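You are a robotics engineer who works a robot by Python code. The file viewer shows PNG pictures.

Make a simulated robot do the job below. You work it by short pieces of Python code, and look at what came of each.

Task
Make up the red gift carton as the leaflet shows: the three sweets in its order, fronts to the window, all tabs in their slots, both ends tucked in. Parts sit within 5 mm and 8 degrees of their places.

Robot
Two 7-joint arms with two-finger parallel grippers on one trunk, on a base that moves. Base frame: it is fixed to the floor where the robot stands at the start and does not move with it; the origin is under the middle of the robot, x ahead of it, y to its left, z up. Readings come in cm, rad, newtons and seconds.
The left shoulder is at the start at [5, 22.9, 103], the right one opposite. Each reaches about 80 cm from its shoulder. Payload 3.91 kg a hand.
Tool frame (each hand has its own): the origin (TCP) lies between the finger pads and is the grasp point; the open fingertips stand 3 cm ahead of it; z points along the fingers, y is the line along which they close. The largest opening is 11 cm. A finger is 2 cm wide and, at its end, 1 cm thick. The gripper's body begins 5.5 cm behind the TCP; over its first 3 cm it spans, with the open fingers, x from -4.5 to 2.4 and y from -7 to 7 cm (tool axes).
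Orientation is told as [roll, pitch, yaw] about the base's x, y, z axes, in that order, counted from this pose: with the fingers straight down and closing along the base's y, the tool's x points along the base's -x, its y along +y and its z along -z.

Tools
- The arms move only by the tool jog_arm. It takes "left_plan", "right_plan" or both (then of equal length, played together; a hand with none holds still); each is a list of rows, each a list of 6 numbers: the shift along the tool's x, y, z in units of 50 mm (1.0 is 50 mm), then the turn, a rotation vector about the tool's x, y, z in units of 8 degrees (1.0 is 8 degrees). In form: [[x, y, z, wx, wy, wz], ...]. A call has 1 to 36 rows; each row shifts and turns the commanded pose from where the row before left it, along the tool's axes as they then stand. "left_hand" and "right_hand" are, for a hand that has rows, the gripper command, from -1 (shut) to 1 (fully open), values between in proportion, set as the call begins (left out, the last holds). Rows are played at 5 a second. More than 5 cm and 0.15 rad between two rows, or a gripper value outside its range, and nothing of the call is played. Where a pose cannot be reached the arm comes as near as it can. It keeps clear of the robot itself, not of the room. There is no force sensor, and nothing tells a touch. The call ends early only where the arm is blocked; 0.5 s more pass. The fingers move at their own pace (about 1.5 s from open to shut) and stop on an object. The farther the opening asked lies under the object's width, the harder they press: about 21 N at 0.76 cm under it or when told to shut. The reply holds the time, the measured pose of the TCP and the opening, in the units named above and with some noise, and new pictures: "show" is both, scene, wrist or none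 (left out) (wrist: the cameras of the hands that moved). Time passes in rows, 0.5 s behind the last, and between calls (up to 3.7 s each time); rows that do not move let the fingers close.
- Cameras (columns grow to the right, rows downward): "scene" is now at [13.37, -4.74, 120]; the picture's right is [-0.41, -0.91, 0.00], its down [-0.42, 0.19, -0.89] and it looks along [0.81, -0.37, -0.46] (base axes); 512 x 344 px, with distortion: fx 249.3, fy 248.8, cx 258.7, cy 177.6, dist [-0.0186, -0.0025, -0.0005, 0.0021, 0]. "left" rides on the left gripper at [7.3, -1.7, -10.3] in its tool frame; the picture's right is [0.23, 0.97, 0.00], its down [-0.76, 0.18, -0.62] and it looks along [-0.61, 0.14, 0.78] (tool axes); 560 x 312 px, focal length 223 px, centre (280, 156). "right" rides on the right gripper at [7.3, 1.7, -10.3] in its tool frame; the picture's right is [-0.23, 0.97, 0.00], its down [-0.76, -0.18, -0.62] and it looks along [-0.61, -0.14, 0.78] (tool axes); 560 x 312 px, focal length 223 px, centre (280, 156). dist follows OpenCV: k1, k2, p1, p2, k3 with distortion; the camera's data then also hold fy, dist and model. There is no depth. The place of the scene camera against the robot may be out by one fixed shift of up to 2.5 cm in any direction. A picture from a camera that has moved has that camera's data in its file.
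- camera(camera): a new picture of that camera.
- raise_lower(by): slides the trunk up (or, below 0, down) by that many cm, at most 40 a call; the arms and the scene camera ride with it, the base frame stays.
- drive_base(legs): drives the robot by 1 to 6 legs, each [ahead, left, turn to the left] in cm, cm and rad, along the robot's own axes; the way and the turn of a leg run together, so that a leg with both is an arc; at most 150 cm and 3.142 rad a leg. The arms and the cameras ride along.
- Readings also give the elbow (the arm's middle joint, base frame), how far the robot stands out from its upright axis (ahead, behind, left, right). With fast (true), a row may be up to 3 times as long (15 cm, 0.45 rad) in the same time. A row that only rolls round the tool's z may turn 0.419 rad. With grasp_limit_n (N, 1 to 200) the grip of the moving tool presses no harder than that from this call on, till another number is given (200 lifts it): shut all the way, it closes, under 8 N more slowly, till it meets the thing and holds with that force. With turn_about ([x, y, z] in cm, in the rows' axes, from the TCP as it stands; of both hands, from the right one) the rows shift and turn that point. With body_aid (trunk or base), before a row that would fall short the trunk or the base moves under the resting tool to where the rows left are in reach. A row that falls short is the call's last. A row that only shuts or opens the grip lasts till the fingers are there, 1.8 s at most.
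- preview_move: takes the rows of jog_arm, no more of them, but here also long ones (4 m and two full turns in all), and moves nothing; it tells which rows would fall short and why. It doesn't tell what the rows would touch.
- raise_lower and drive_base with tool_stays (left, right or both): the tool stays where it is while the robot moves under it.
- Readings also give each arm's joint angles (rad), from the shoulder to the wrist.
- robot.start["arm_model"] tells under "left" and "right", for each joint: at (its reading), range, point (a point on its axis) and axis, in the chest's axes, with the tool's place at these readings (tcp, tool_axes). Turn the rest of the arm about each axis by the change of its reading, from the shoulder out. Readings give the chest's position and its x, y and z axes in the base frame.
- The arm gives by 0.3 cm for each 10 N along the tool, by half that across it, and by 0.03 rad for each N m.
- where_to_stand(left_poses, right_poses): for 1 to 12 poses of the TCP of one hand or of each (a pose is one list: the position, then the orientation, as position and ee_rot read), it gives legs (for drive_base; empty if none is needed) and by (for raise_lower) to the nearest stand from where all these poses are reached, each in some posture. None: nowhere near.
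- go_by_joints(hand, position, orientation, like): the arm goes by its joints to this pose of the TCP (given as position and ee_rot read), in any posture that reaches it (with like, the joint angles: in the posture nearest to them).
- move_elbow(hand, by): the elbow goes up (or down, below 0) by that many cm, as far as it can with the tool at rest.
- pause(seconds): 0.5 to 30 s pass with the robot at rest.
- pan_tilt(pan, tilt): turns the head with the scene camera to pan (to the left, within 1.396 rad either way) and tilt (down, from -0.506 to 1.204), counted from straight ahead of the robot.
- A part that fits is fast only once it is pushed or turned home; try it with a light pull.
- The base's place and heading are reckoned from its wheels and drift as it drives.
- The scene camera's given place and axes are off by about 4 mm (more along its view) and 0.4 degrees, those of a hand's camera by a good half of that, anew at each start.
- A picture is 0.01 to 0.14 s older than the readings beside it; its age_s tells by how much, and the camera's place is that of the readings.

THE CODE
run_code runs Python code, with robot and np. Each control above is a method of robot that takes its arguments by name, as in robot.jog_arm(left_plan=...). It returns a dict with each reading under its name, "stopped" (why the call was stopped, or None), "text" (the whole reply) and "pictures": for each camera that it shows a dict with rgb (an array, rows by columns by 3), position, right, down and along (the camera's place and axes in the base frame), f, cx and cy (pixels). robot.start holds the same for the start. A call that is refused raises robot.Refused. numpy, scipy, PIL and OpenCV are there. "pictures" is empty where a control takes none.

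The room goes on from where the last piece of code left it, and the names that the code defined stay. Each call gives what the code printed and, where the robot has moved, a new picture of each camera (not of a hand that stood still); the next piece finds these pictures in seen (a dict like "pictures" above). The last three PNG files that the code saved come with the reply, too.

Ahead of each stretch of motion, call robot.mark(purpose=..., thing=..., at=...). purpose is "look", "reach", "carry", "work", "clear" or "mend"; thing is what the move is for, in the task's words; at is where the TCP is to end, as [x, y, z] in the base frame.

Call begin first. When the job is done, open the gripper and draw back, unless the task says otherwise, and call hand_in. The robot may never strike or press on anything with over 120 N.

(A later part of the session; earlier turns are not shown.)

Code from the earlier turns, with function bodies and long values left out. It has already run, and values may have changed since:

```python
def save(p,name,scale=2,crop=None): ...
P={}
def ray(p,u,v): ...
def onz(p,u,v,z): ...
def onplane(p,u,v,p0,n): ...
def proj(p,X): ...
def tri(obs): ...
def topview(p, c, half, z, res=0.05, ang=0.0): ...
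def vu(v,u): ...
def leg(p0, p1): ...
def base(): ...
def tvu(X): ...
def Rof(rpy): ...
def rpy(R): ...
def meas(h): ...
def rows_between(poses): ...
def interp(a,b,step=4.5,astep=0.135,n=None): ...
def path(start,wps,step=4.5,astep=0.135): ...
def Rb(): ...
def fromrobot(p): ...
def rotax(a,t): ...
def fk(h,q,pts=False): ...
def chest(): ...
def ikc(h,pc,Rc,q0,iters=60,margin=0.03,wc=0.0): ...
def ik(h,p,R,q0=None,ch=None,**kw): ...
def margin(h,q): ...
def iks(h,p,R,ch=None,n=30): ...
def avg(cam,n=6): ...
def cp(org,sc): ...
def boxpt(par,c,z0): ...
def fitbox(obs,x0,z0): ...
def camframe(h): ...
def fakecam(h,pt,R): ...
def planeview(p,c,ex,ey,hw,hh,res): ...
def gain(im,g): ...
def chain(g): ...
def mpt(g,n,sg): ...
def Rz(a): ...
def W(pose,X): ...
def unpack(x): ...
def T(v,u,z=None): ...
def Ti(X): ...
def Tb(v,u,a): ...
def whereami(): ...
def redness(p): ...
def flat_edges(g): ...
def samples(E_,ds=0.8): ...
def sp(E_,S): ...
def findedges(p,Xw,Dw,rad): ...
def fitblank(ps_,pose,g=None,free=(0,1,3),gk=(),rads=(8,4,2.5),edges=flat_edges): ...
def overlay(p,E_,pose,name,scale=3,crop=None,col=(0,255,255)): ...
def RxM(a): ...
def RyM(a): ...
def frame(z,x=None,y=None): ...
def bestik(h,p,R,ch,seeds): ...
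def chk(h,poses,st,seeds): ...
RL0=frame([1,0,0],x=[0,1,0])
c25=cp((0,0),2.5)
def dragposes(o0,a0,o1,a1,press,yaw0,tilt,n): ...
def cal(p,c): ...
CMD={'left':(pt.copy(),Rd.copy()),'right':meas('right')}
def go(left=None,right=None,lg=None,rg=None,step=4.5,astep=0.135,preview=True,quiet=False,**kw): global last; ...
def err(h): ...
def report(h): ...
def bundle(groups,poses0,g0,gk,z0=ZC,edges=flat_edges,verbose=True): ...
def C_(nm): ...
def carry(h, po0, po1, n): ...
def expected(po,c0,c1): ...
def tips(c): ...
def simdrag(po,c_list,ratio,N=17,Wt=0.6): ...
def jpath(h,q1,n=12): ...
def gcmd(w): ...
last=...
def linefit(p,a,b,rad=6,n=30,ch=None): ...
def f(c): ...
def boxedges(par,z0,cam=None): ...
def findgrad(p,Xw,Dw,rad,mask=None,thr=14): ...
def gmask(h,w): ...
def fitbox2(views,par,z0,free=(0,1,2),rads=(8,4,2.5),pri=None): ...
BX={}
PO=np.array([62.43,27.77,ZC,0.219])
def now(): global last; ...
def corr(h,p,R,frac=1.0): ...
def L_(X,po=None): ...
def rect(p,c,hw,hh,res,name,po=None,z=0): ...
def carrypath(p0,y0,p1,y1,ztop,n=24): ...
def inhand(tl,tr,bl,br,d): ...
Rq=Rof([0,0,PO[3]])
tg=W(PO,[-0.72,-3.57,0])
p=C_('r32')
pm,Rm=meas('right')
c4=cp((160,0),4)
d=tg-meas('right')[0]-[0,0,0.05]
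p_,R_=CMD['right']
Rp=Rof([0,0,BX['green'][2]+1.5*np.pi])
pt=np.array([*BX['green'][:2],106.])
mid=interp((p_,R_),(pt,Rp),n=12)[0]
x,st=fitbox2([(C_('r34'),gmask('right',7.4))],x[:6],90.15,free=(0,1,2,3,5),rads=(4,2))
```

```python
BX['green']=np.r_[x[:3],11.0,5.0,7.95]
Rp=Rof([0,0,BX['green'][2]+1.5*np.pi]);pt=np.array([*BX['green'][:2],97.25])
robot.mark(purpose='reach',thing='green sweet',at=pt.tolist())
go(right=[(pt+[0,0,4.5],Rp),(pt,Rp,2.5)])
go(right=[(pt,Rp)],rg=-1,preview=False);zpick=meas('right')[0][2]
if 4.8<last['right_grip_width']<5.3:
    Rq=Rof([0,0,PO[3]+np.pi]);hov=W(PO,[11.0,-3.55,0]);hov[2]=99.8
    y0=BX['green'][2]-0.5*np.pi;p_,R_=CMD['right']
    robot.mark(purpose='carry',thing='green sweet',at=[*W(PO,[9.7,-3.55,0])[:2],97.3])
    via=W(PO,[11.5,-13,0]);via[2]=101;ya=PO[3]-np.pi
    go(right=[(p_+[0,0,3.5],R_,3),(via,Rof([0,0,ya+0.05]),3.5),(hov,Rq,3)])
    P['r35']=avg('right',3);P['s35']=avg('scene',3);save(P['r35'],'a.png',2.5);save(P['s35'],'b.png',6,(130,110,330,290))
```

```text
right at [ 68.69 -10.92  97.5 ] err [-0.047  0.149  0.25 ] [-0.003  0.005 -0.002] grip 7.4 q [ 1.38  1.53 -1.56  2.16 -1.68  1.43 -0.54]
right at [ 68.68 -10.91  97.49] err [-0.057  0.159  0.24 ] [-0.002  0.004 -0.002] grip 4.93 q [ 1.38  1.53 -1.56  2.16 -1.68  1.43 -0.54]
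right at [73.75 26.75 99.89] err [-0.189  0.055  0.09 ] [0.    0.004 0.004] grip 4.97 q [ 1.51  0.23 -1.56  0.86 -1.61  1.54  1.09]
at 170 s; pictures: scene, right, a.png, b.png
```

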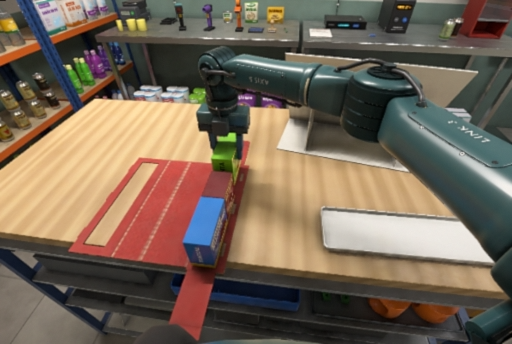

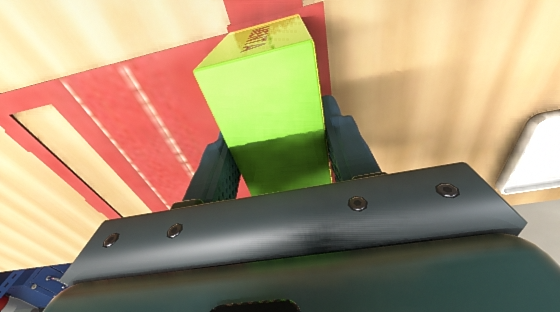

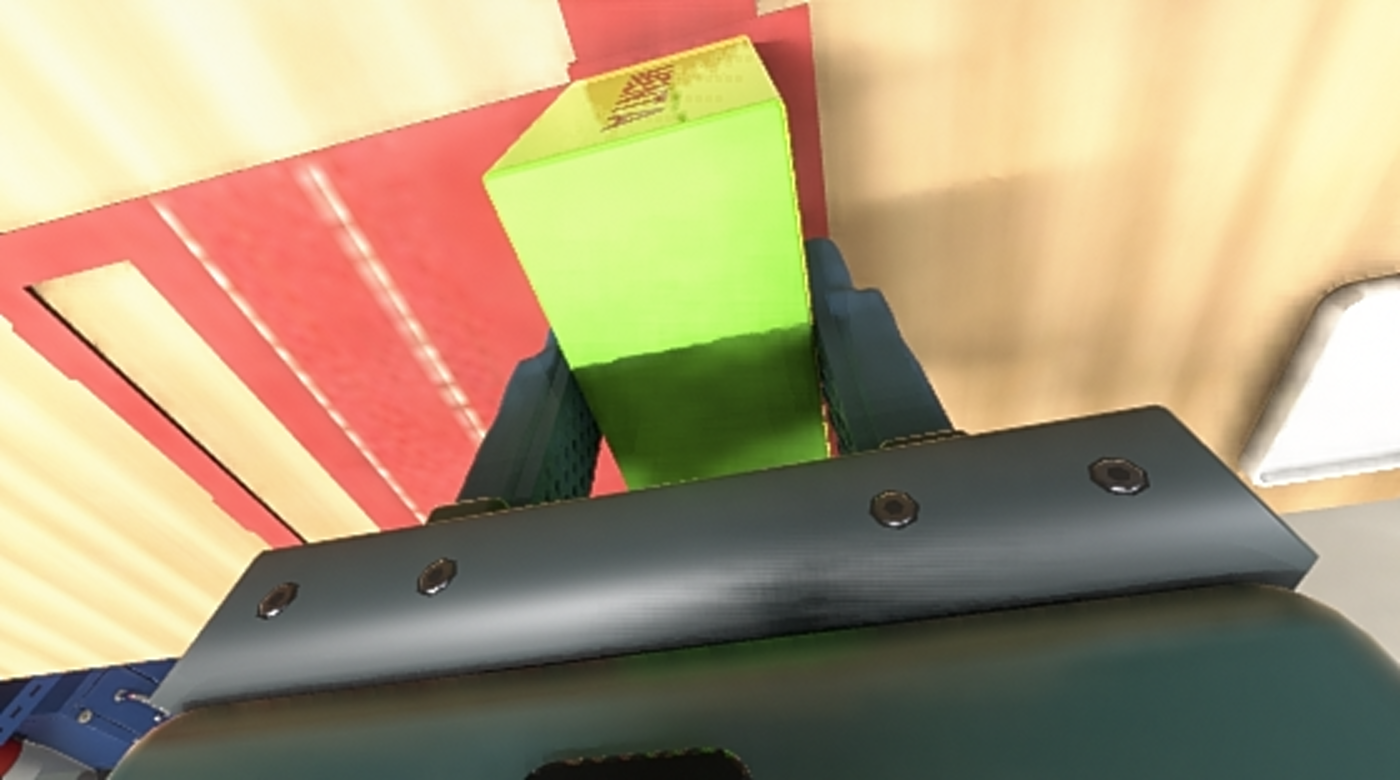

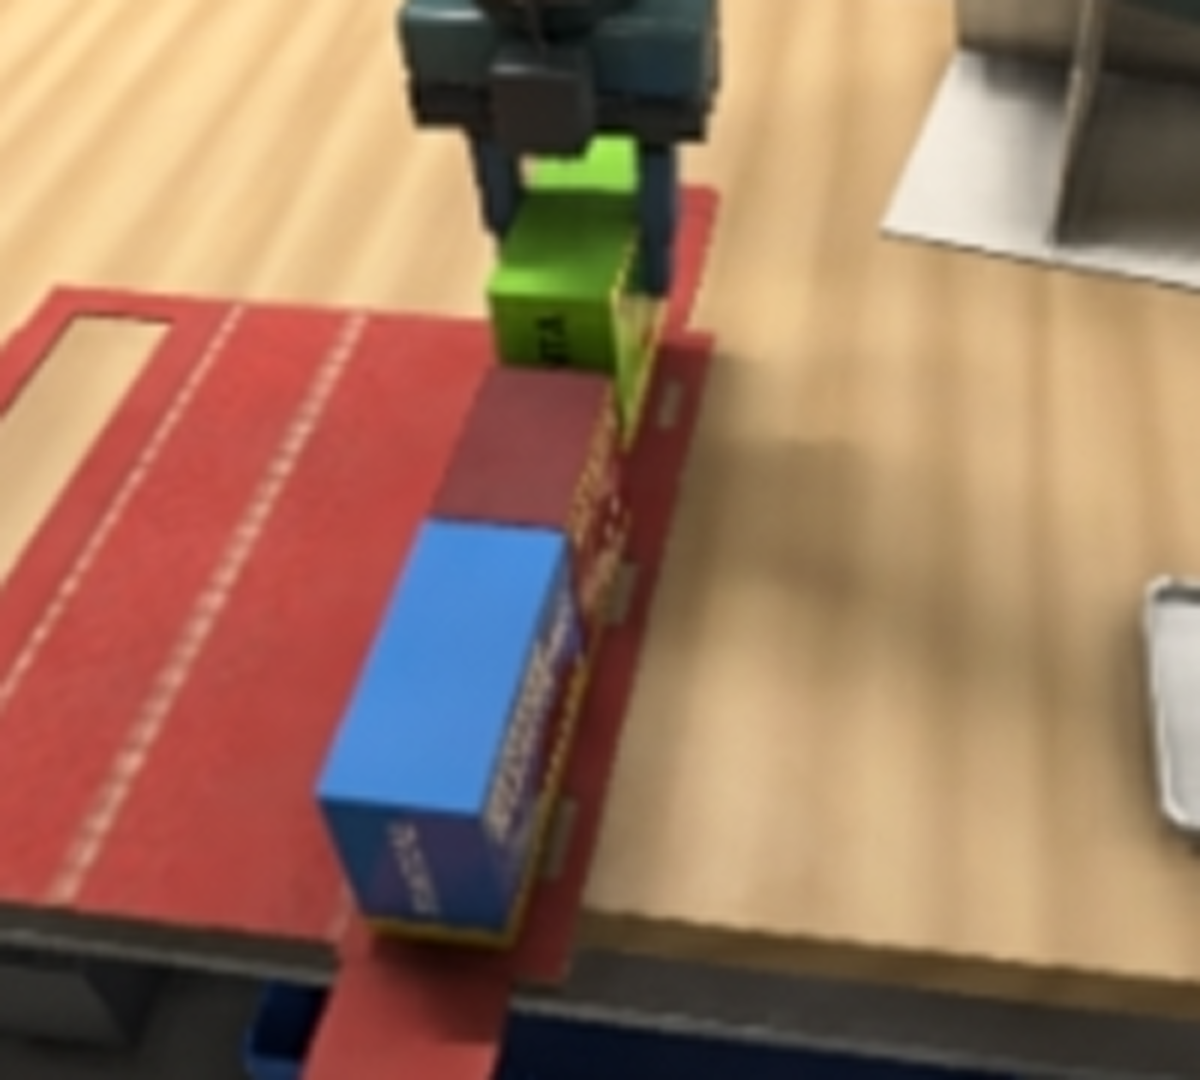

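```python
ih,e=inhand(c25(484,178),c25(781,97),c25(570,83),c25(747,35),4.97);print(ih,e)
p=C_('r35')
for n,uv in dict(bb=(567,66),rb=(576,62),h0=(570,80),end2=(299,155),end3=(150,194),end4=(0,234),bf=(807,3),rf=(757,15),fe=(829,235)).items():print(n,L_(onz(p,*c25(*uv),90.2)))
pm,Rm=meas('right');print(L_(pm),L_(pm+Rm@[ih[0],ih[3],ih[1]+ih[2]]))
```

```text
[ 5.125 -0.681  7.881  0.077] 1.2248616710127749
bb [16.216 -0.524 -0.05 ]
rb [16.256 -0.837 -0.05 ]
h0 [15.83  -0.473 -0.05 ]
end2 [15.752  9.408 -0.05 ]
end3 [15.771 15.486 -0.05 ]
end4 [15.769 22.196 -0.05 ]
bf [16.168 -8.008 -0.05 ]
rf [16.205 -6.526 -0.05 ]
fe [ 8.828 -8.053 -0.05 ]
[10.828 -3.455  9.64 ] [15.924 -3.506  2.42 ]
at 170 s; pictures: none, as the robot has not moved
```

```python
tg=pm+Rz(PO[3])@[-0.52,-0.15,0];tg[2]=97.52
go(right=[(CMD['right'][0]+(tg-pm)+[0,0,0.5],Rq,1.2)],preview=False);print('to go',L_(tg)-L_(meas('right')[0]))
go(right=[(CMD['right'][0]+(tg-meas('right')[0])-[0,0,0.05],Rq,1.2)],preview=False);print('to go',L_(tg)-L_(meas('right')[0]))
P['r36']=avg('right',3);save(P['r36'],'a.png',5,(170,0,370,100))
```

```text
right at [73.47 26.34 98.12] err [ 0.006 -0.095  0.19 ] [-0.001  0.003 -0.004] grip 4.97 q [ 1.48  0.25 -1.57  0.89 -1.62  1.51  1.12]
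to go [-0.158  0.189 -0.6  ]
right at [73.04 26.37 97.58] err [-0.229 -0.216  0.3  ] [-0.001  0.003 -0.004] grip 4.97 q [ 1.48  0.24 -1.57  0.89 -1.63  1.5   1.13]
to go [ 0.256  0.067 -0.06 ]
at 172 s; pictures: scene, right, a.png
```

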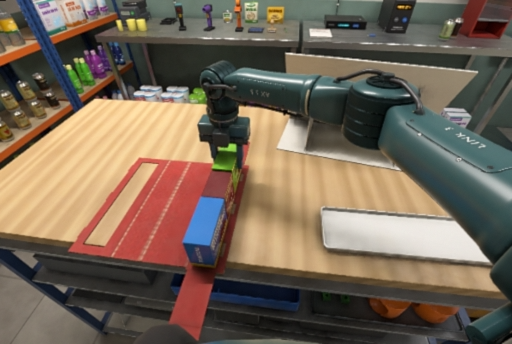

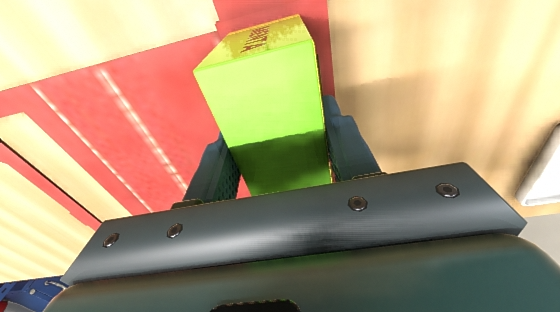

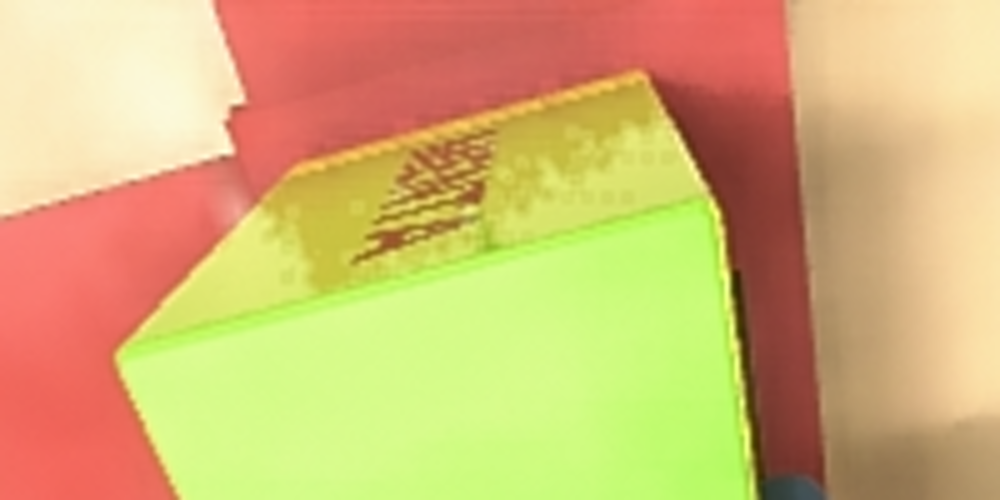

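```python
c5=cp((170,0),5);p=C_('r36')
for n,uv in dict(bb=(227,111),h0=(233,155),end2=(0,218),footB=(295,166),footF=(644,68),fe=(787,0),fe2=(826,480)).items():print(n,L_(onz(p,*c5(*uv),90.2)))
print(L_(p['position']),L_(meas('right')[0]),last['chest position'])
```

```text
bb [16.253 -0.586 -0.05 ]
h0 [15.747 -0.453 -0.05 ]
end2 [15.771  3.086 -0.05 ]
footB [15.425 -1.234 -0.05 ]
footF [15.446 -6.139 -0.05 ]
fe [15.751 -8.05  -0.05 ]
fe2 [ 9.121 -8.021 -0.05 ]
[17.513 -5.363 17.3  ] [10.052 -3.672  7.33 ] [19.03, -2.92, 121.68]
at 172 s; pictures: none, as the robot has not moved
```

```python
p_,R_=CMD['right']
robot.mark(purpose='clear',thing='green sweet',at=(p_+[0,0,6]).tolist())
go(right=[(p_,R_)],rg=gcmd(7.0),preview=False)
# carton frame CF: origin on the table under the back crease's middle
CF=np.array([*W(PO,[-0.1,-0.45,0])[:2],90.0,0.216]);HB,WT,HF=9.98,6.3,9.5;ZM=0.12
def CW(X,R=None):
    return W(CF,X) if R is None else (W(CF,X),Rz(CF[3])@R)
def pinch(a1,a2,s_=3.2,X=-16.9,dz=0,dy=0):
    h1=np.array([0,HB*np.cos(a1),ZM+HB*np.sin(a1)]);a=a1+a2
    return CW(h1+[X,s_*np.cos(a)+dy,s_*np.sin(a)+dz],RxM(a)@RL0)
CMD['left']=meas('left')
pre=pinch(0,0,X=-23)
seq=[pre,pinch(0,0)]+[pinch(a,0) for a in np.linspace(0,np.pi/2,5)[1:]]+[pinch(np.pi/2,a) for a in np.linspace(0,np.pi/2,5)[1:]]
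ps=[CMD['left']]+interp(CMD['left'],pre,n=4)+seq[1:]
print(robot.preview_move(left_plan=rows_between(ps))['text'])
q=np.array(last['left_joint angles'])
for p1,R1 in path(CMD['left'],seq,3,0.15)[1:]:
    q,e,a=ik('left',p1,R1,q,wc=0.1,iters=30);print(np.round(q,2),round(e,2),fk('left',q,True)[2][3].round())
```

```text
right at [73.2  26.42 97.45] err [-0.069 -0.166  0.17 ] [-0.001  0.003 -0.004] grip 7.05 q [ 1.48  0.24 -1.57  0.89 -1.63  1.5   1.13]
left hand would fall short: row 1, 2, 3, 4, 5, 6, 7, 8, 9, 10, 11, 12, 13 (row 1: joint 4 at its end (1 is at the shoulder); short by 2.8 cm and 0.209 rad; another posture of the arm reaches the last pose; with body_aid the robot looks for a place from which the rows are in reach)
[ 1.67  1.63 -1.67  2.47 -2.17  1.05 -2.35] 0.0 [ 5. 54. -0.]
[ 1.47  1.6  -1.59  2.48 -2.39  0.98 -2.34] 0.88 [ 6. 54. -0.]
[ 1.33  1.57 -1.59  2.48 -2.64  0.93 -2.3 ] 1.8 [ 7. 54. -1.]
[-0.19  1.3  -0.12  2.48 -2.83  0.98 -2.57] 2.22 [ 5. 53. -9.]
[-0.31  1.02  0.03  2.48 -2.83  0.96 -2.97] 2.07 [  2.  49. -16.]
[-0.36  1.13  0.04  2.48 -2.83  0.85 -2.97] 2.93 [  2.  51. -13.]
[-0.35  1.25  0.    2.48 -2.83  0.79 -2.97] 4.51 [  4.  52. -10.]
[-0.21  1.35 -0.14  2.48 -2.83  0.75 -2.97] 6.29 [ 5. 53. -7.]
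[ 0.3   1.44 -0.65  2.48 -2.83  0.75 -2.97] 8.08 [ 8. 53. -5.]
[ 1.26  1.42 -1.61  2.48 -2.83  0.78 -2.97] 9.81 [11. 53. -2.]
[ 1.69  1.29 -2.04  2.48 -2.83  0.83 -2.97] 11.43 [15. 52.  0.]
[ 1.83  1.13 -2.18  2.48 -2.83  0.92 -2.97] 12.9 [20. 50.  3.]
[ 1.88  0.92 -2.23  2.48 -2.83  1.04 -2.97] 14.19 [24. 47.  5.]
[ 1.87  0.9  -2.2   2.48 -2.83  1.07 -2.97] 14.2 [25. 46.  5.]
[ 1.8   0.82 -2.19  2.3  -2.83  0.95 -2.97] 12.51 [27. 45.  4.]
[ 1.78  0.78 -2.17  2.23 -2.83  0.92 -2.97] 11.91 [28. 44.  4.]
[ 1.87  0.63 -2.24  2.29 -2.83  1.11 -2.97] 11.84 [30. 40.  6.]
[ 1.88 -0.13 -2.54  2.3  -2.83  1.85 -2.29] 12.6 [35. 18.  8.]
[ 1.92 -0.14 -2.54  2.34 -2.83  1.85 -2.4 ] 12.16 [34. 17.  9.]
[ 1.96 -0.16 -2.54  2.36 -2.83  1.87 -2.5 ] 11.52 [34. 17. 10.]
[ 1.99 -0.18 -2.54  2.39 -2.83  1.87 -2.6 ] 10.83 [33. 16. 11.]
[ 2.03 -0.2  -2.54  2.42 -2.83  1.88 -2.71] 10.11 [33. 15. 12.]
[ 2.05 -0.24 -2.54  2.43 -2.83  1.89 -2.81] 9.27 [32. 15. 12.]
[ 2.08 -0.27 -2.54  2.44 -2.83  1.89 -2.92] 8.39 [32. 14. 13.]
[ 2.13 -0.32 -2.54  2.47 -2.83  1.89 -2.97] 7.89 [31. 12. 14.]
[ 2.22 -0.37 -2.54  2.48 -2.83  1.85 -2.97] 7.78 [29. 11. 16.]
[ 2.32 -0.37 -2.54  2.48 -2.83  1.79 -2.97] 7.84 [27. 11. 18.]
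[ 2.42 -0.37 -2.54  2.48 -2.83  1.72 -2.97] 9.13 [25. 11. 20.]
[ 2.49 -0.37 -2.54  2.48 -2.83  1.52 -2.97] 7.83 [23. 11. 22.]
[ 2.59 -0.37 -2.54  2.48 -2.83  1.4  -2.97] 9.13 [21. 11. 23.]
[ 2.69 -0.37 -2.54  2.48 -2.83  1.28 -2.97] 10.49 [19. 11. 25.]
[ 2.78 -0.37 -2.54  2.48 -2.83  1.17 -2.97] 11.89 [17. 11. 26.]
[ 2.87 -0.37 -2.54  2.48 -2.83  1.07 -2.97] 13.25 [14. 11. 27.]
[ 2.94 -0.37 -2.54  2.48 -2.83  0.99 -2.97] 14.48 [12. 11. 28.]
[ 2.94 -0.37 -2.54  2.48 -2.83  0.89 -2.97] 12.96 [12. 11. 28.]
[ 2.94 -0.37 -2.54  2.48 -2.83  0.79 -2.97] 11.71 [12. 11. 28.]
[ 2.94 -0.37 -2.54  2.48 -2.83  0.71 -2.97] 10.6 [12. 11. 28.]
[ 2.94 -0.37 -2.54  2.48 -2.83  0.64 -2.97] 9.95 [12. 11. 28.]
[ 2.94 -0.37 -2.54  2.48 -2.83  0.62 -2.97] 10.1 [12. 11. 28.]
[ 2.94 -0.37 -2.54  2.48 -2.83  0.6  -2.97] 10.23 [12. 11. 28.]
at 172 s; pictures: scene, right
```

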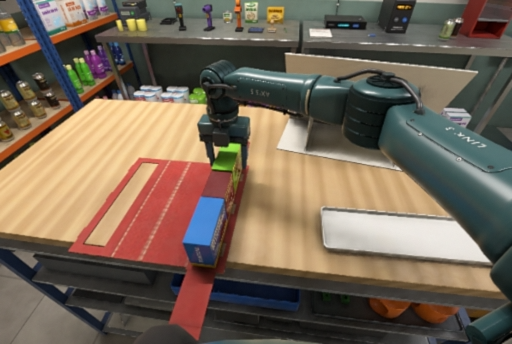

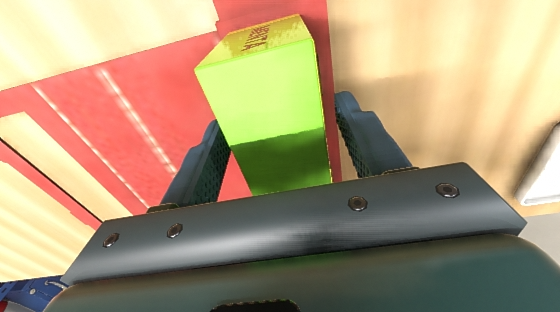

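```python
def track(h,q,poses,wc=0.15):
    out=[];worst=0
    for p1,R1 in poses:
        q,e,a=ik(h,p1,R1,q,wc=wc,iters=30);out.append(q);worst=max(worst,e+10*a)
    return np.array(out),worst
for flip in(0,np.pi):
    sq=[(a,b@Rz(flip)) for a,b in seq];ps=path(sq[0],sq[1:],4,0.2)
    print('flip',flip)
    for q in iks('left',*sq[0],n=25):
        Q,w=track('left',q,ps);print(np.round(Q[0],2),np.round(Q[-1],2),round(w,2),min(margin('left',x).min() for x in Q).round(2))
```

```text
flip 0
[-0.52  0.21 -0.01  2.02 -1.21  0.38 -0.2 ] [ 1.13  0.49 -2.11  2.27 -0.81 -1.53 -2.89] 0.01 0.11
[ 0.47  1.09 -1.56  2.02 -1.5  -0.91  0.73] [ 1.13  0.49 -2.11  2.27 -0.81 -1.53 -2.89] 0.01 0.11
[-0.09  0.99 -0.88  2.02  1.45  0.6  -2.4 ] [ 1.13  0.49 -2.11  2.27 -0.81 -1.53 -2.89] 12.01 0.03
[-0.03  1.01 -0.95  2.02 -1.66 -0.64  0.74] [ 1.13  0.49 -2.11  2.27 -0.81 -1.53 -2.89] 0.01 0.11
[ 0.37  1.09 -1.44  2.02  1.61  0.86 -2.41] [ 1.13  0.49 -2.11  2.27 -0.81 -1.53 -2.89] 12.01 0.03
[-0.44  0.63 -0.34  2.02  0.67  0.21 -1.85] [ 1.13  0.49 -2.11  2.27 -0.81 -1.53 -2.89] 0.01 0.11
[-0.5   0.39 -0.14  2.02  2.4  -0.22  2.57] [ 0.25  0.57 -1.24  2.27  2.17  0.9  -0.27] 0.01 0.14
[ 2.94  2.22  2.42  2.02  1.36  0.51 -2.37] [ 2.94  2.54  2.29  2.22 -1.53 -0.46 -2.97] 9.15 0.03
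flip 3.141592653589793
[-0.04  1.01 -0.94  2.02 -1.67 -0.64 -2.4 ] [ 1.97 -0.37 -2.54  2.35 -2.83  1.93 -1.87] 15.42 0.03
[ 0.44  1.09 -1.52  2.02 -1.51 -0.89 -2.41] [ 1.97 -0.37 -2.54  2.35 -2.83  1.93 -1.87] 15.42 0.03
[-0.48  0.52 -0.24  2.02 -0.03  0.17  1.93] [ 0.16  0.54 -1.15  2.27 -0.97 -0.83 -0.33] 0.0 0.14
[-0.34  0.79 -0.51  2.02 -1.98 -0.35 -2.25] [ 1.97 -0.37 -2.54  2.35 -2.83  1.93 -1.87] 13.63 0.03
[-0.47  0.55 -0.26  2.02  0.17  0.17  1.74] [ 0.15  0.54 -1.14  2.27 -0.97 -0.83 -0.34] 0.0 0.14
[-0.22  0.91 -0.69  2.02  1.35  0.49  0.78] [ 1.06  0.52 -2.04  2.27  2.3   1.47 -2.95] 0.01 0.05
[ 0.2   1.07 -1.24  2.02  1.57  0.78  0.73] [ 1.06  0.52 -2.04  2.27  2.3   1.47 -2.95] 0.01 0.05
[-0.52  0.11  0.05  2.02  1.81 -0.48 -0.13] [ 0.1   0.52 -1.09  2.27 -0.96 -0.78 -0.38] 0.0 0.14
[ 2.94  2.22  2.42  2.02 -1.78 -0.51 -2.37] [ 2.94  2.54  2.54  2.48 -2.83  0.7  -2.97] 23.09 0.03
at 172 s; pictures: none, as the robot has not moved
```

```python
p_,R_=CMD['right']
go(right=[(p_+[0,0,5],R_)],preview=False)
RQ=Rof([0,0,np.pi]);Rh=Rz(CF[3])@RxM(0.6)@RQ
tip=CW([0,-3.2,8.1+0.35]);ph=tip-Rh@[0,0,3]
robot.mark(purpose='reach',thing='dark red sweet (to hold the carton down)',at=ph.tolist())
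go(right=[(ph+[0,0,3.0],Rh,2.5),(ph+[0,0,0.7],Rh,1.2)],rg=-1,astep=0.1)
P['r37']=avg('right',3);P['s37']=avg('scene',3);save(P['r37'],'a.png',2.5);save(P['s37'],'b.png',5,(110,90,350,290))
```

```text
right at [ 72.96  26.81 102.51] err [-0.309  0.224  0.23 ] [-0.001  0.003 -0.004] grip 7.05 q [ 1.56  0.24 -1.54  0.9  -1.6   1.58  1.13]
right at [ 63.41  22.27 101.84] err [-0.069 -0.259  0.214] [ 0.004 -0.001 -0.   ] grip 1.97 q [ 1.36  0.77 -1.43  1.82 -1.68  1.    1.49]
at 176 s; pictures: scene, right, a.png, b.png
```

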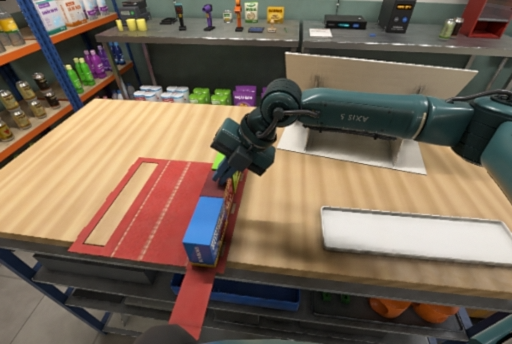

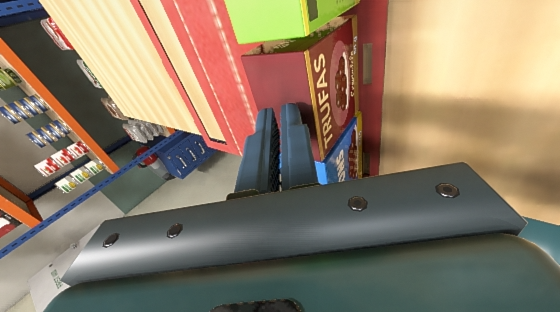

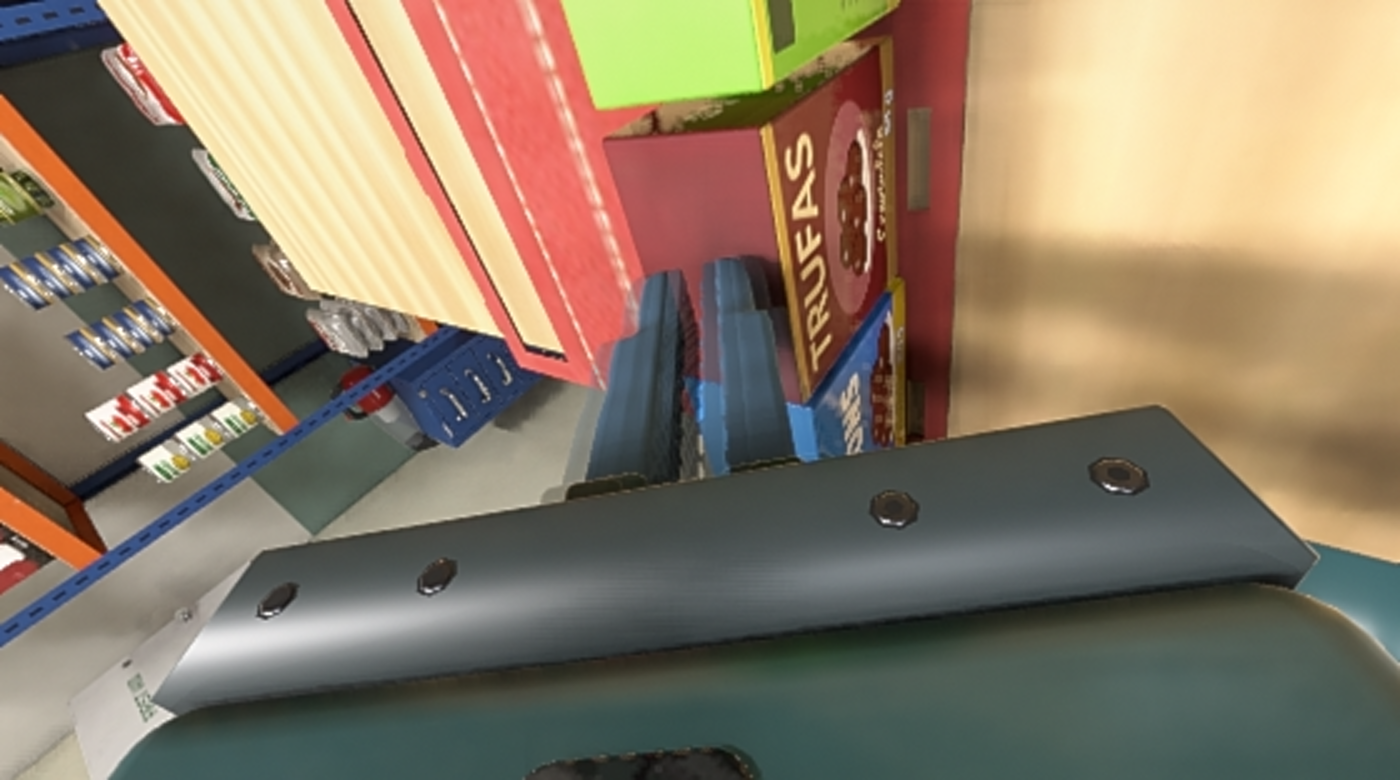

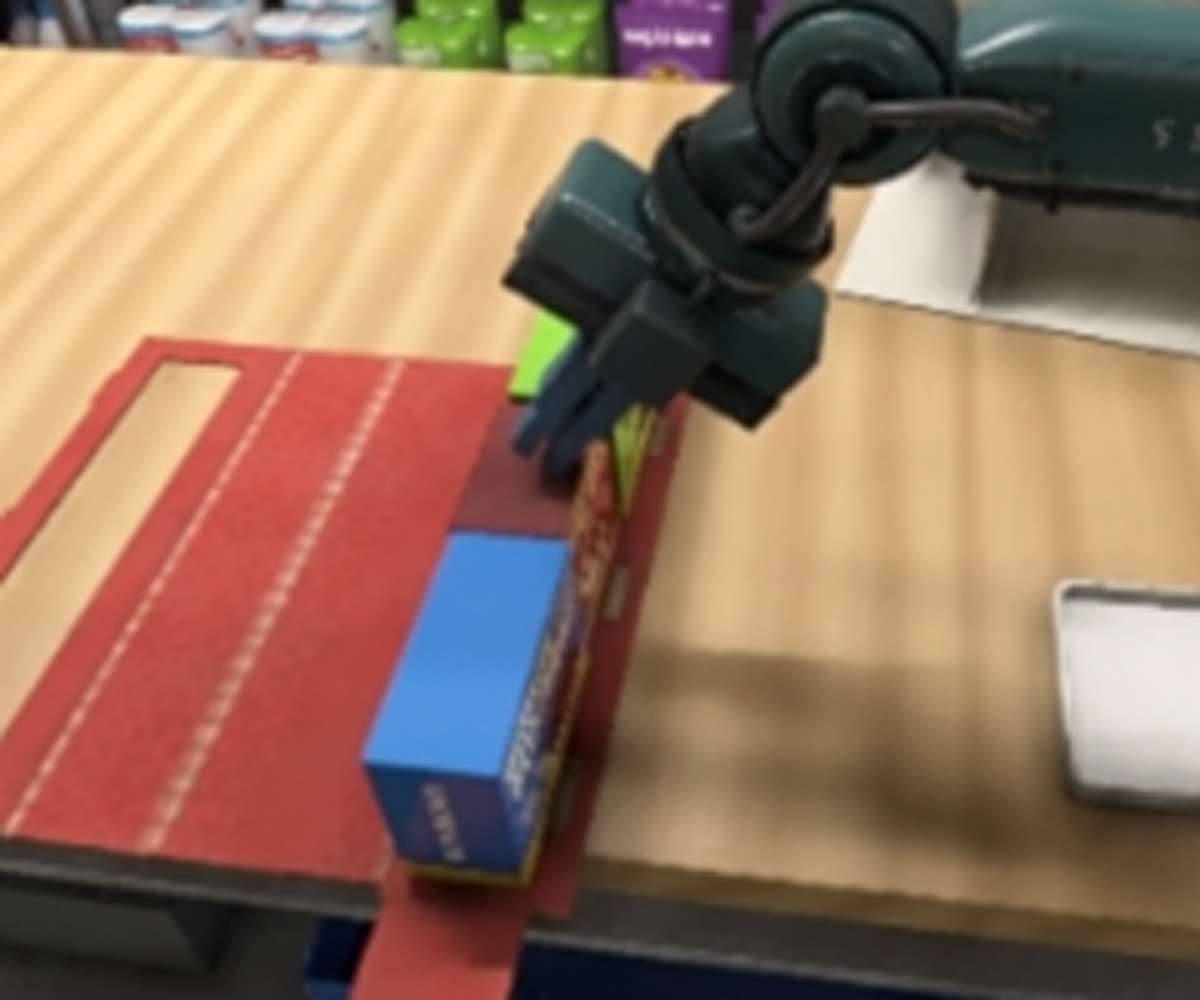

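```python
P['r37']=avg('right',3);p=C_('r37');save(p,'a.png',6,(220,0,410,180))
def LC(X): return L_(X,CF)
for n,uv in dict(redB=(603,139),redF=(762,126),grB=(597,110),grF=(765,91)).items():print(n,LC(onz(p,*c25(*uv),98.05)))
for n,uv in dict(s1=(908,109),s2=(931,107),s3=(908,210),s4=(929,208),redfoot=(891,37),bluefoot=(903,277),fe=(972,0),fe2=(947,435)).items():print(n,LC(onz(p,*c25(*uv),90.2)))
```

```text
redB [ 3.832 -0.341  8.05 ]
redF [ 3.891 -5.287  8.05 ]
grB [ 4.551 -0.458  8.05 ]
grF [ 4.573 -5.484  8.05 ]
s1 [ 1.815 -5.764  0.2  ]
s2 [ 1.824 -6.464  0.2  ]
s3 [-1.5   -5.767  0.2  ]
s4 [-1.408 -6.48   0.2  ]
redfoot [ 3.855 -5.26   0.2  ]
bluefoot [-4.171 -5.58   0.2  ]
fe [ 4.44  -7.467  0.2  ]
fe2 [-11.933  -7.504   0.2  ]
at 176 s; pictures: a.png
```

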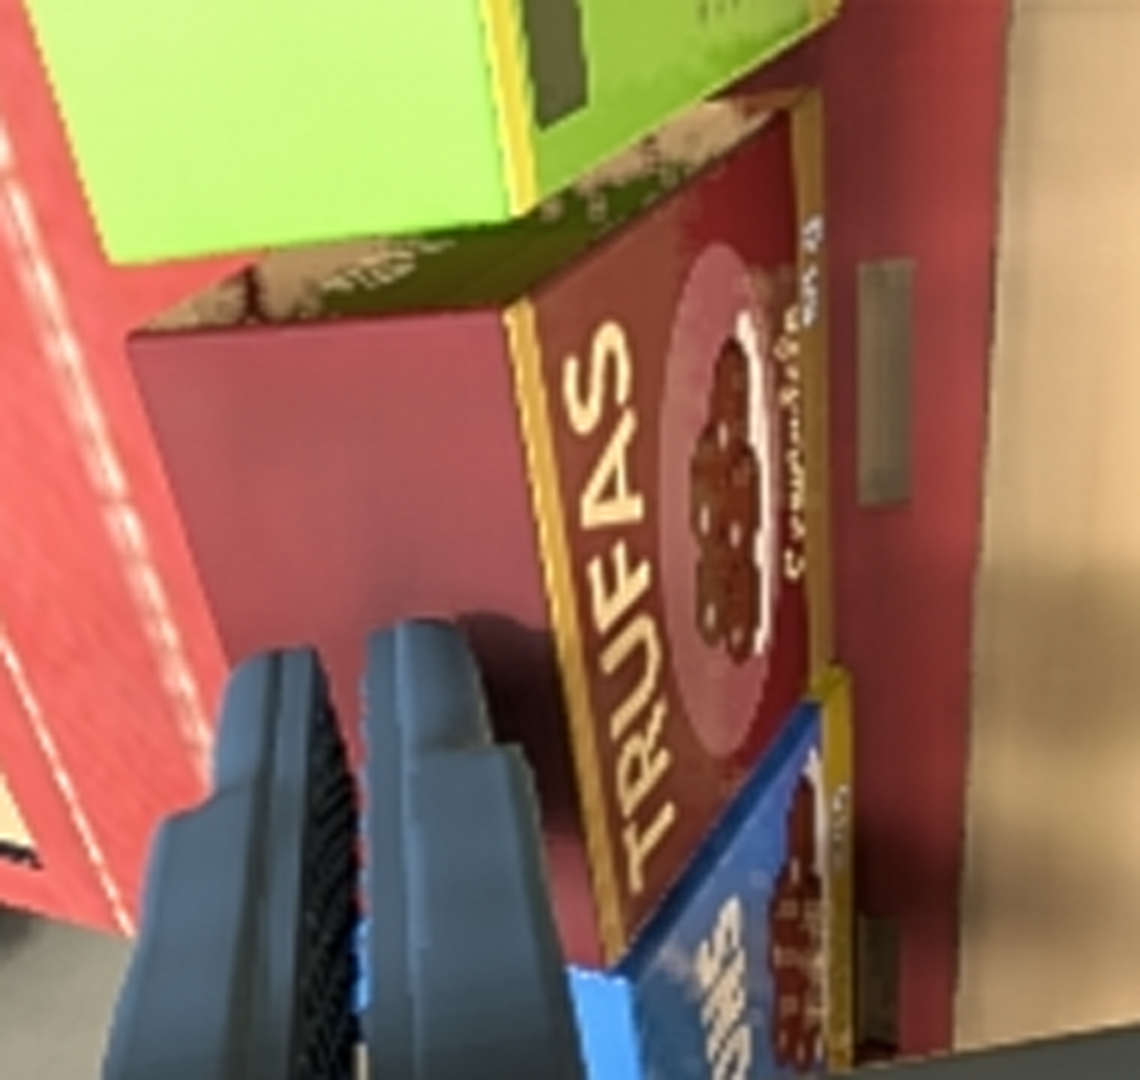

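```python
last=robot.pause(seconds=0.5);print(last['text']);report('right')
P['r38']=avg('right',3);p=C_('r38');save(p,'a.png',6,(220,0,410,180))
for n,par in(('red',[0,-2.85,8.0]),('green',[10.05,-3.0,11.0])):
    x,st=fitbox2([(p,gmask('right',last['right_grip_width']))],[*CW([par[0],par[1],0])[:2],CF[3]-np.pi/2,par[2],4.97,7.9],90.2,free=(0,1,2,5),rads=(6,3,2));print(n,LC([*x[:2],90]),x[2]-CF[3]+np.pi/2,x[3:],st)
```

```text
clock: 176.6
left_position: [28.83, 48.34, 109.58]
left_ee_rot: [-0.003, -0.701, 0.591]
left_grip_width: 10.99
left_joint angles: [1.997, 1.635, -1.878, 2.4, -1.96, 1.131, -2.386]
left_elbow: [-11.27, 42.09, 121.32]
right_position: [63.46, 22.27, 101.79]
right_ee_rot: [-0.604, 0.002, -2.924]
right_grip_width: 0.0
right_joint angles: [1.356, 0.77, -1.431, 1.813, -1.677, 0.995, 1.491]
right_elbow: [68.13, -18.24, 116.8]
trunk travel left (down, up): [-43.6, 6.7]
robot x, y, heading: [19.11, -3.17, 0.688]
stands out: [55.7, 29.5, 60.3, 49.5]
chest position: [19.08, -2.94, 121.73]
chest axes: [[0.7712, 0.6365, 0.0], [-0.6365, 0.7712, 0.0], [0.0, 0.0, 1.0]]
head pan, tilt: [-0.349, 0.749]
right at [ 63.46  22.27 101.79] err [-0.019 -0.259  0.164] [ 0.004 -0.001  0.002] grip 0.0 q [ 1.36  0.77 -1.43  1.81 -1.68  1.    1.49]
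red [-0.155 -2.822  0.   ] 0.00582478111658391 [ 8.     4.97   7.969 90.2  ] (85, 0.24650347363170605)
green [10.116 -3.078  0.   ] 0.002681650785110179 [11.     4.97   8.068 90.2  ] (31, 0.07954856180251244)
at 177 s; pictures: scene, right, a.png
```

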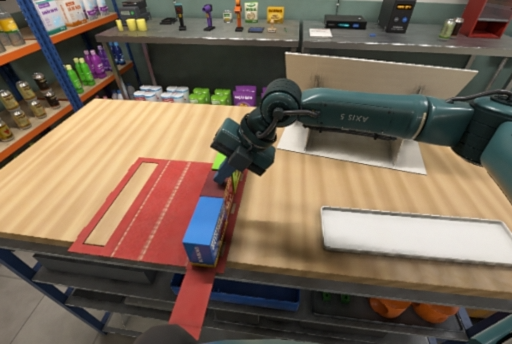

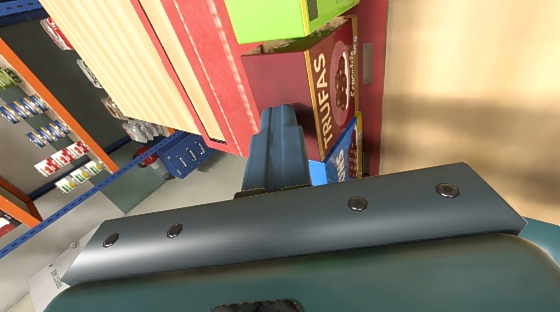

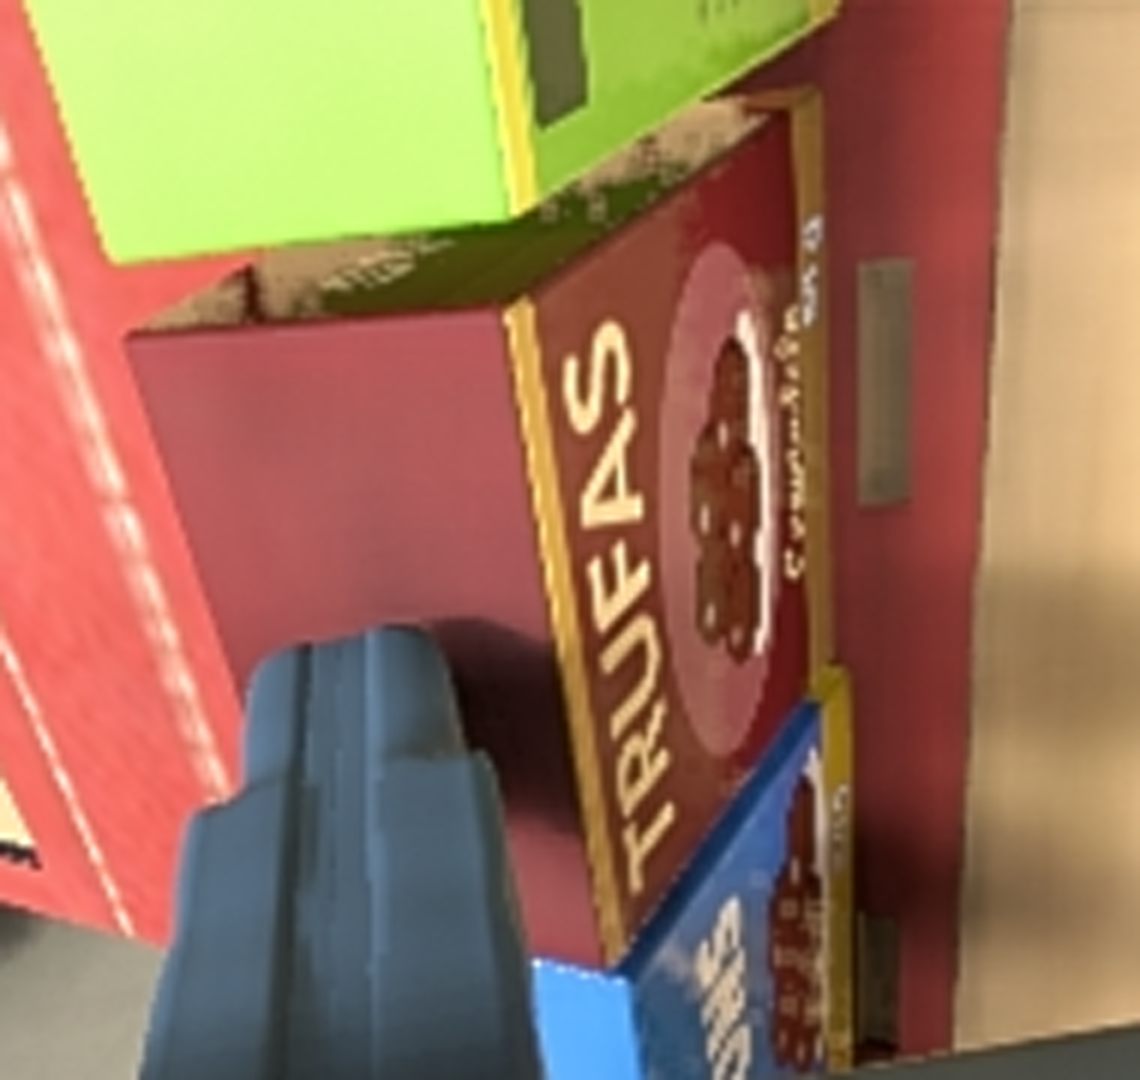

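```python
Rv=Rz(CF[3])@RQ;tg=CW([-0.15,-3.08,8.6])
robot.mark(purpose='mend',thing='dark red sweet',at=tg.tolist())
go(right=[(tg+[0,0,4.6],Rv,2.0)],rg=gcmd(7.0),preview=False)
print(LC(meas('right')[0]))
go(right=[(tg,Rv,2.0)],preview=False);print(LC(meas('right')[0]))
P['r39']=avg('right',2);p=C_('r39');save(p,'a.png',3)
x,st=fitbox2([(p,gmask('right',last['right_grip_width']))],[*CW([-0.15,-2.82,0])[:2],CF[3]-np.pi/2,8,4.97,7.9],90.2,free=(0,1,2),rads=(6,3,2));print(LC([*x[:2],90]),st)
```

```text
right at [ 63.08  24.23 103.42] err [ 0.136 -0.038  0.22 ] [-0.005  0.002 -0.   ] grip 6.99 q [ 1.58  0.36 -1.56  1.42 -1.56  1.59  1.53]
[-0.025 -3.147 13.42 ]
right at [62.9  24.12 98.74] err [-0.044 -0.148  0.14 ] [-0.003  0.003 -0.   ] grip 6.99 q [ 1.51  0.36 -1.6   1.42 -1.62  1.51  1.53]
[-0.225 -3.216  8.74 ]
[-0.115 -2.896  0.   ] (46, 0.22683918419812388)
at 179 s; pictures: scene, right, a.png
```

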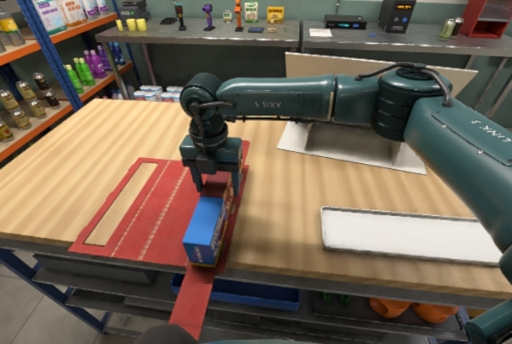

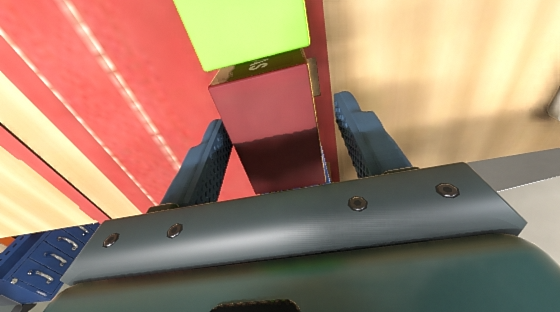

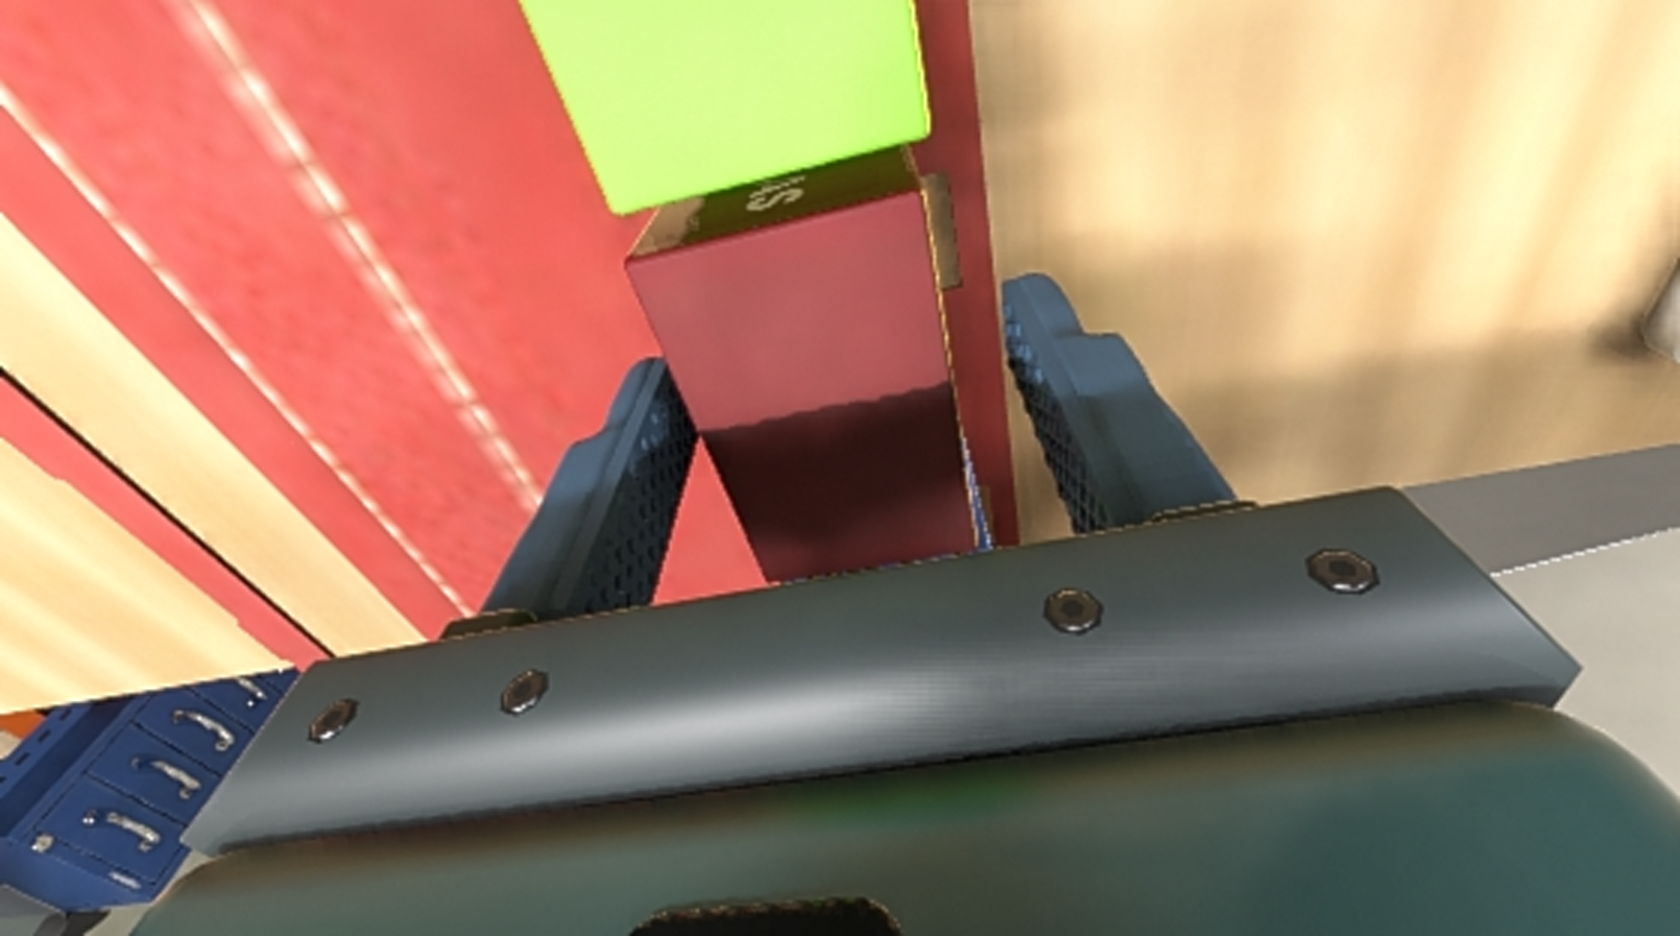

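```python
c3=cp((0,0),3)
for n,uv in dict(redB=(625,262),redF=(921,190),grB=(613,215),grF=(931,134)).items():print(n,LC(onz(p,*c3(*uv),98.15)))
for n,uv in dict(s2=(945,172),s4=(963,287),fe=(968,0),fe2=(1017,545)).items():print(n,LC(onz(p,*c3(*uv),90.2)))
p_,R_=CMD['right'];p_=p_+Rz(CF[3])@[0,0.1,0]
go(right=[(p_,R_)],rg=-1,preview=False)
go(right=[(p_+Rz(CF[3])@[0.1,0,0.2],R_),(p_+Rz(CF[3])@[0.32,0,0.2],R_),(p_+Rz(CF[3])@[0.32,0,0.0],R_)],preview=False);print(LC(meas('right')[0]))
P['r40']=avg('right',2);p=C_('r40');save(p,'a.png',6,(180,0,380,120))
```

```text
redB [ 3.897 -0.43   8.15 ]
redF [ 3.918 -5.353  8.15 ]
grB [ 4.646 -0.568  8.15 ]
grF [ 4.667 -5.617  8.15 ]
s2 [ 1.782 -6.438  0.2  ]
s4 [-1.525 -6.535  0.2  ]
fe [ 5.376 -7.442  0.2  ]
fe2 [-12.733  -7.382   0.2  ]
right at [62.81 24.23 98.87] err [-0.112 -0.136  0.27 ] [-0.003  0.003 -0.   ] grip 4.93 q [ 1.51  0.36 -1.6   1.41 -1.62  1.51  1.53]
right at [63.11 24.46 98.76] err [-0.125  0.025  0.16 ] [-0.003  0.003 -0.   ] grip 4.89 q [ 1.51  0.36 -1.6   1.4  -1.62  1.51  1.52]
[ 0.053 -2.929  8.76 ]
at 181 s; pictures: scene, right, a.png
```

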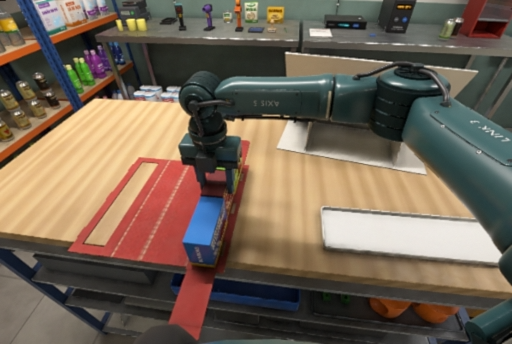

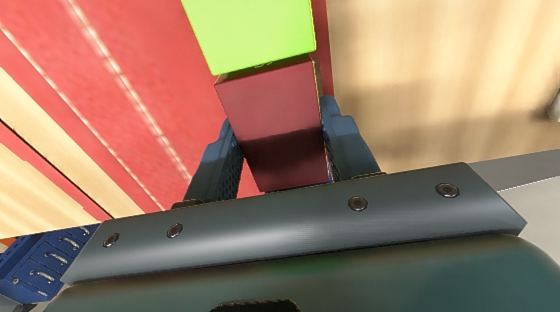

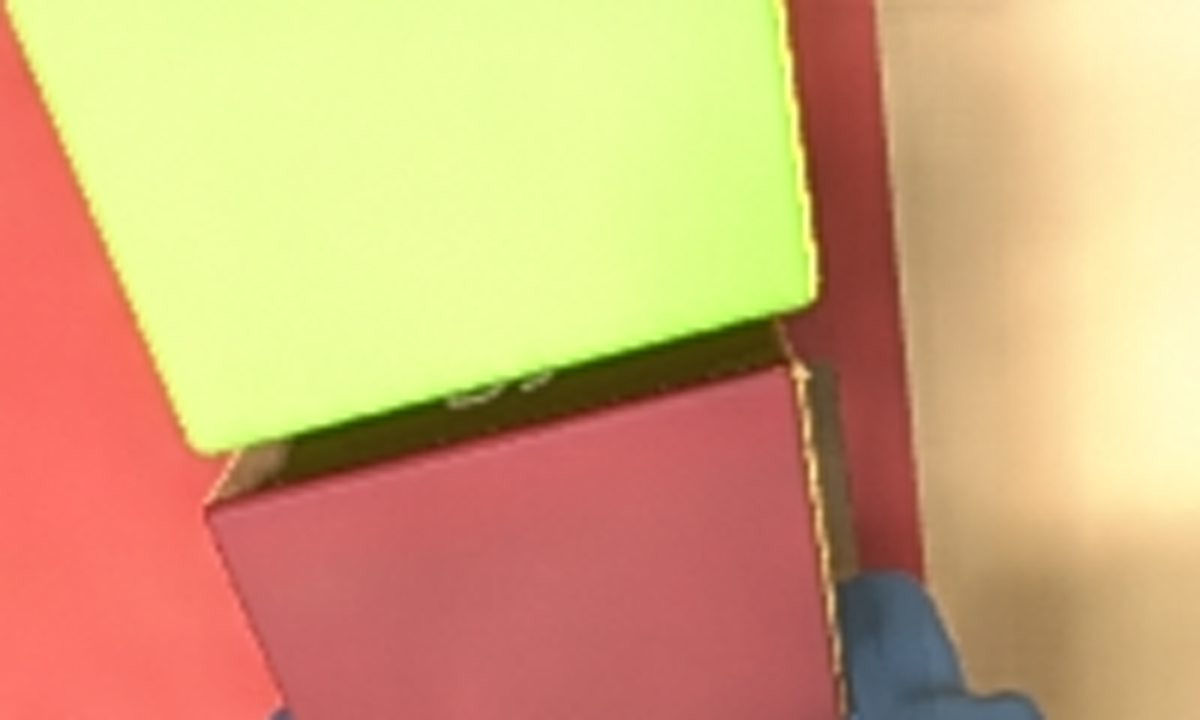

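```python
c6=cp((180,0),6)
for n,uv in dict(redB=(204,510),redF=(807,362),grB=(193,456),grF=(820,300)).items():print(n,LC(onz(p,*c6(*uv),98.15)))
for n,uv in dict(s2=(835,364),s4=(859,570),fe=(875,0),fe2=(925,575)).items():print(n,LC(onz(p,*c6(*uv),90.2)))
print(LC(p['position']))
```

```text
redB [ 4.19  -0.497  8.15 ]
redF [ 4.218 -5.517  8.15 ]
grB [ 4.624 -0.592  8.15 ]
grF [ 4.639 -5.672  8.15 ]
s2 [ 1.707 -6.543  0.2  ]
s4 [-1.274 -6.54   0.2  ]
fe [ 5.606 -7.474  0.2  ]
fe2 [-1.575 -7.486  0.2  ]
[ 7.495 -4.613 19.01 ]
at 181 s; pictures: none, as the robot has not moved
```

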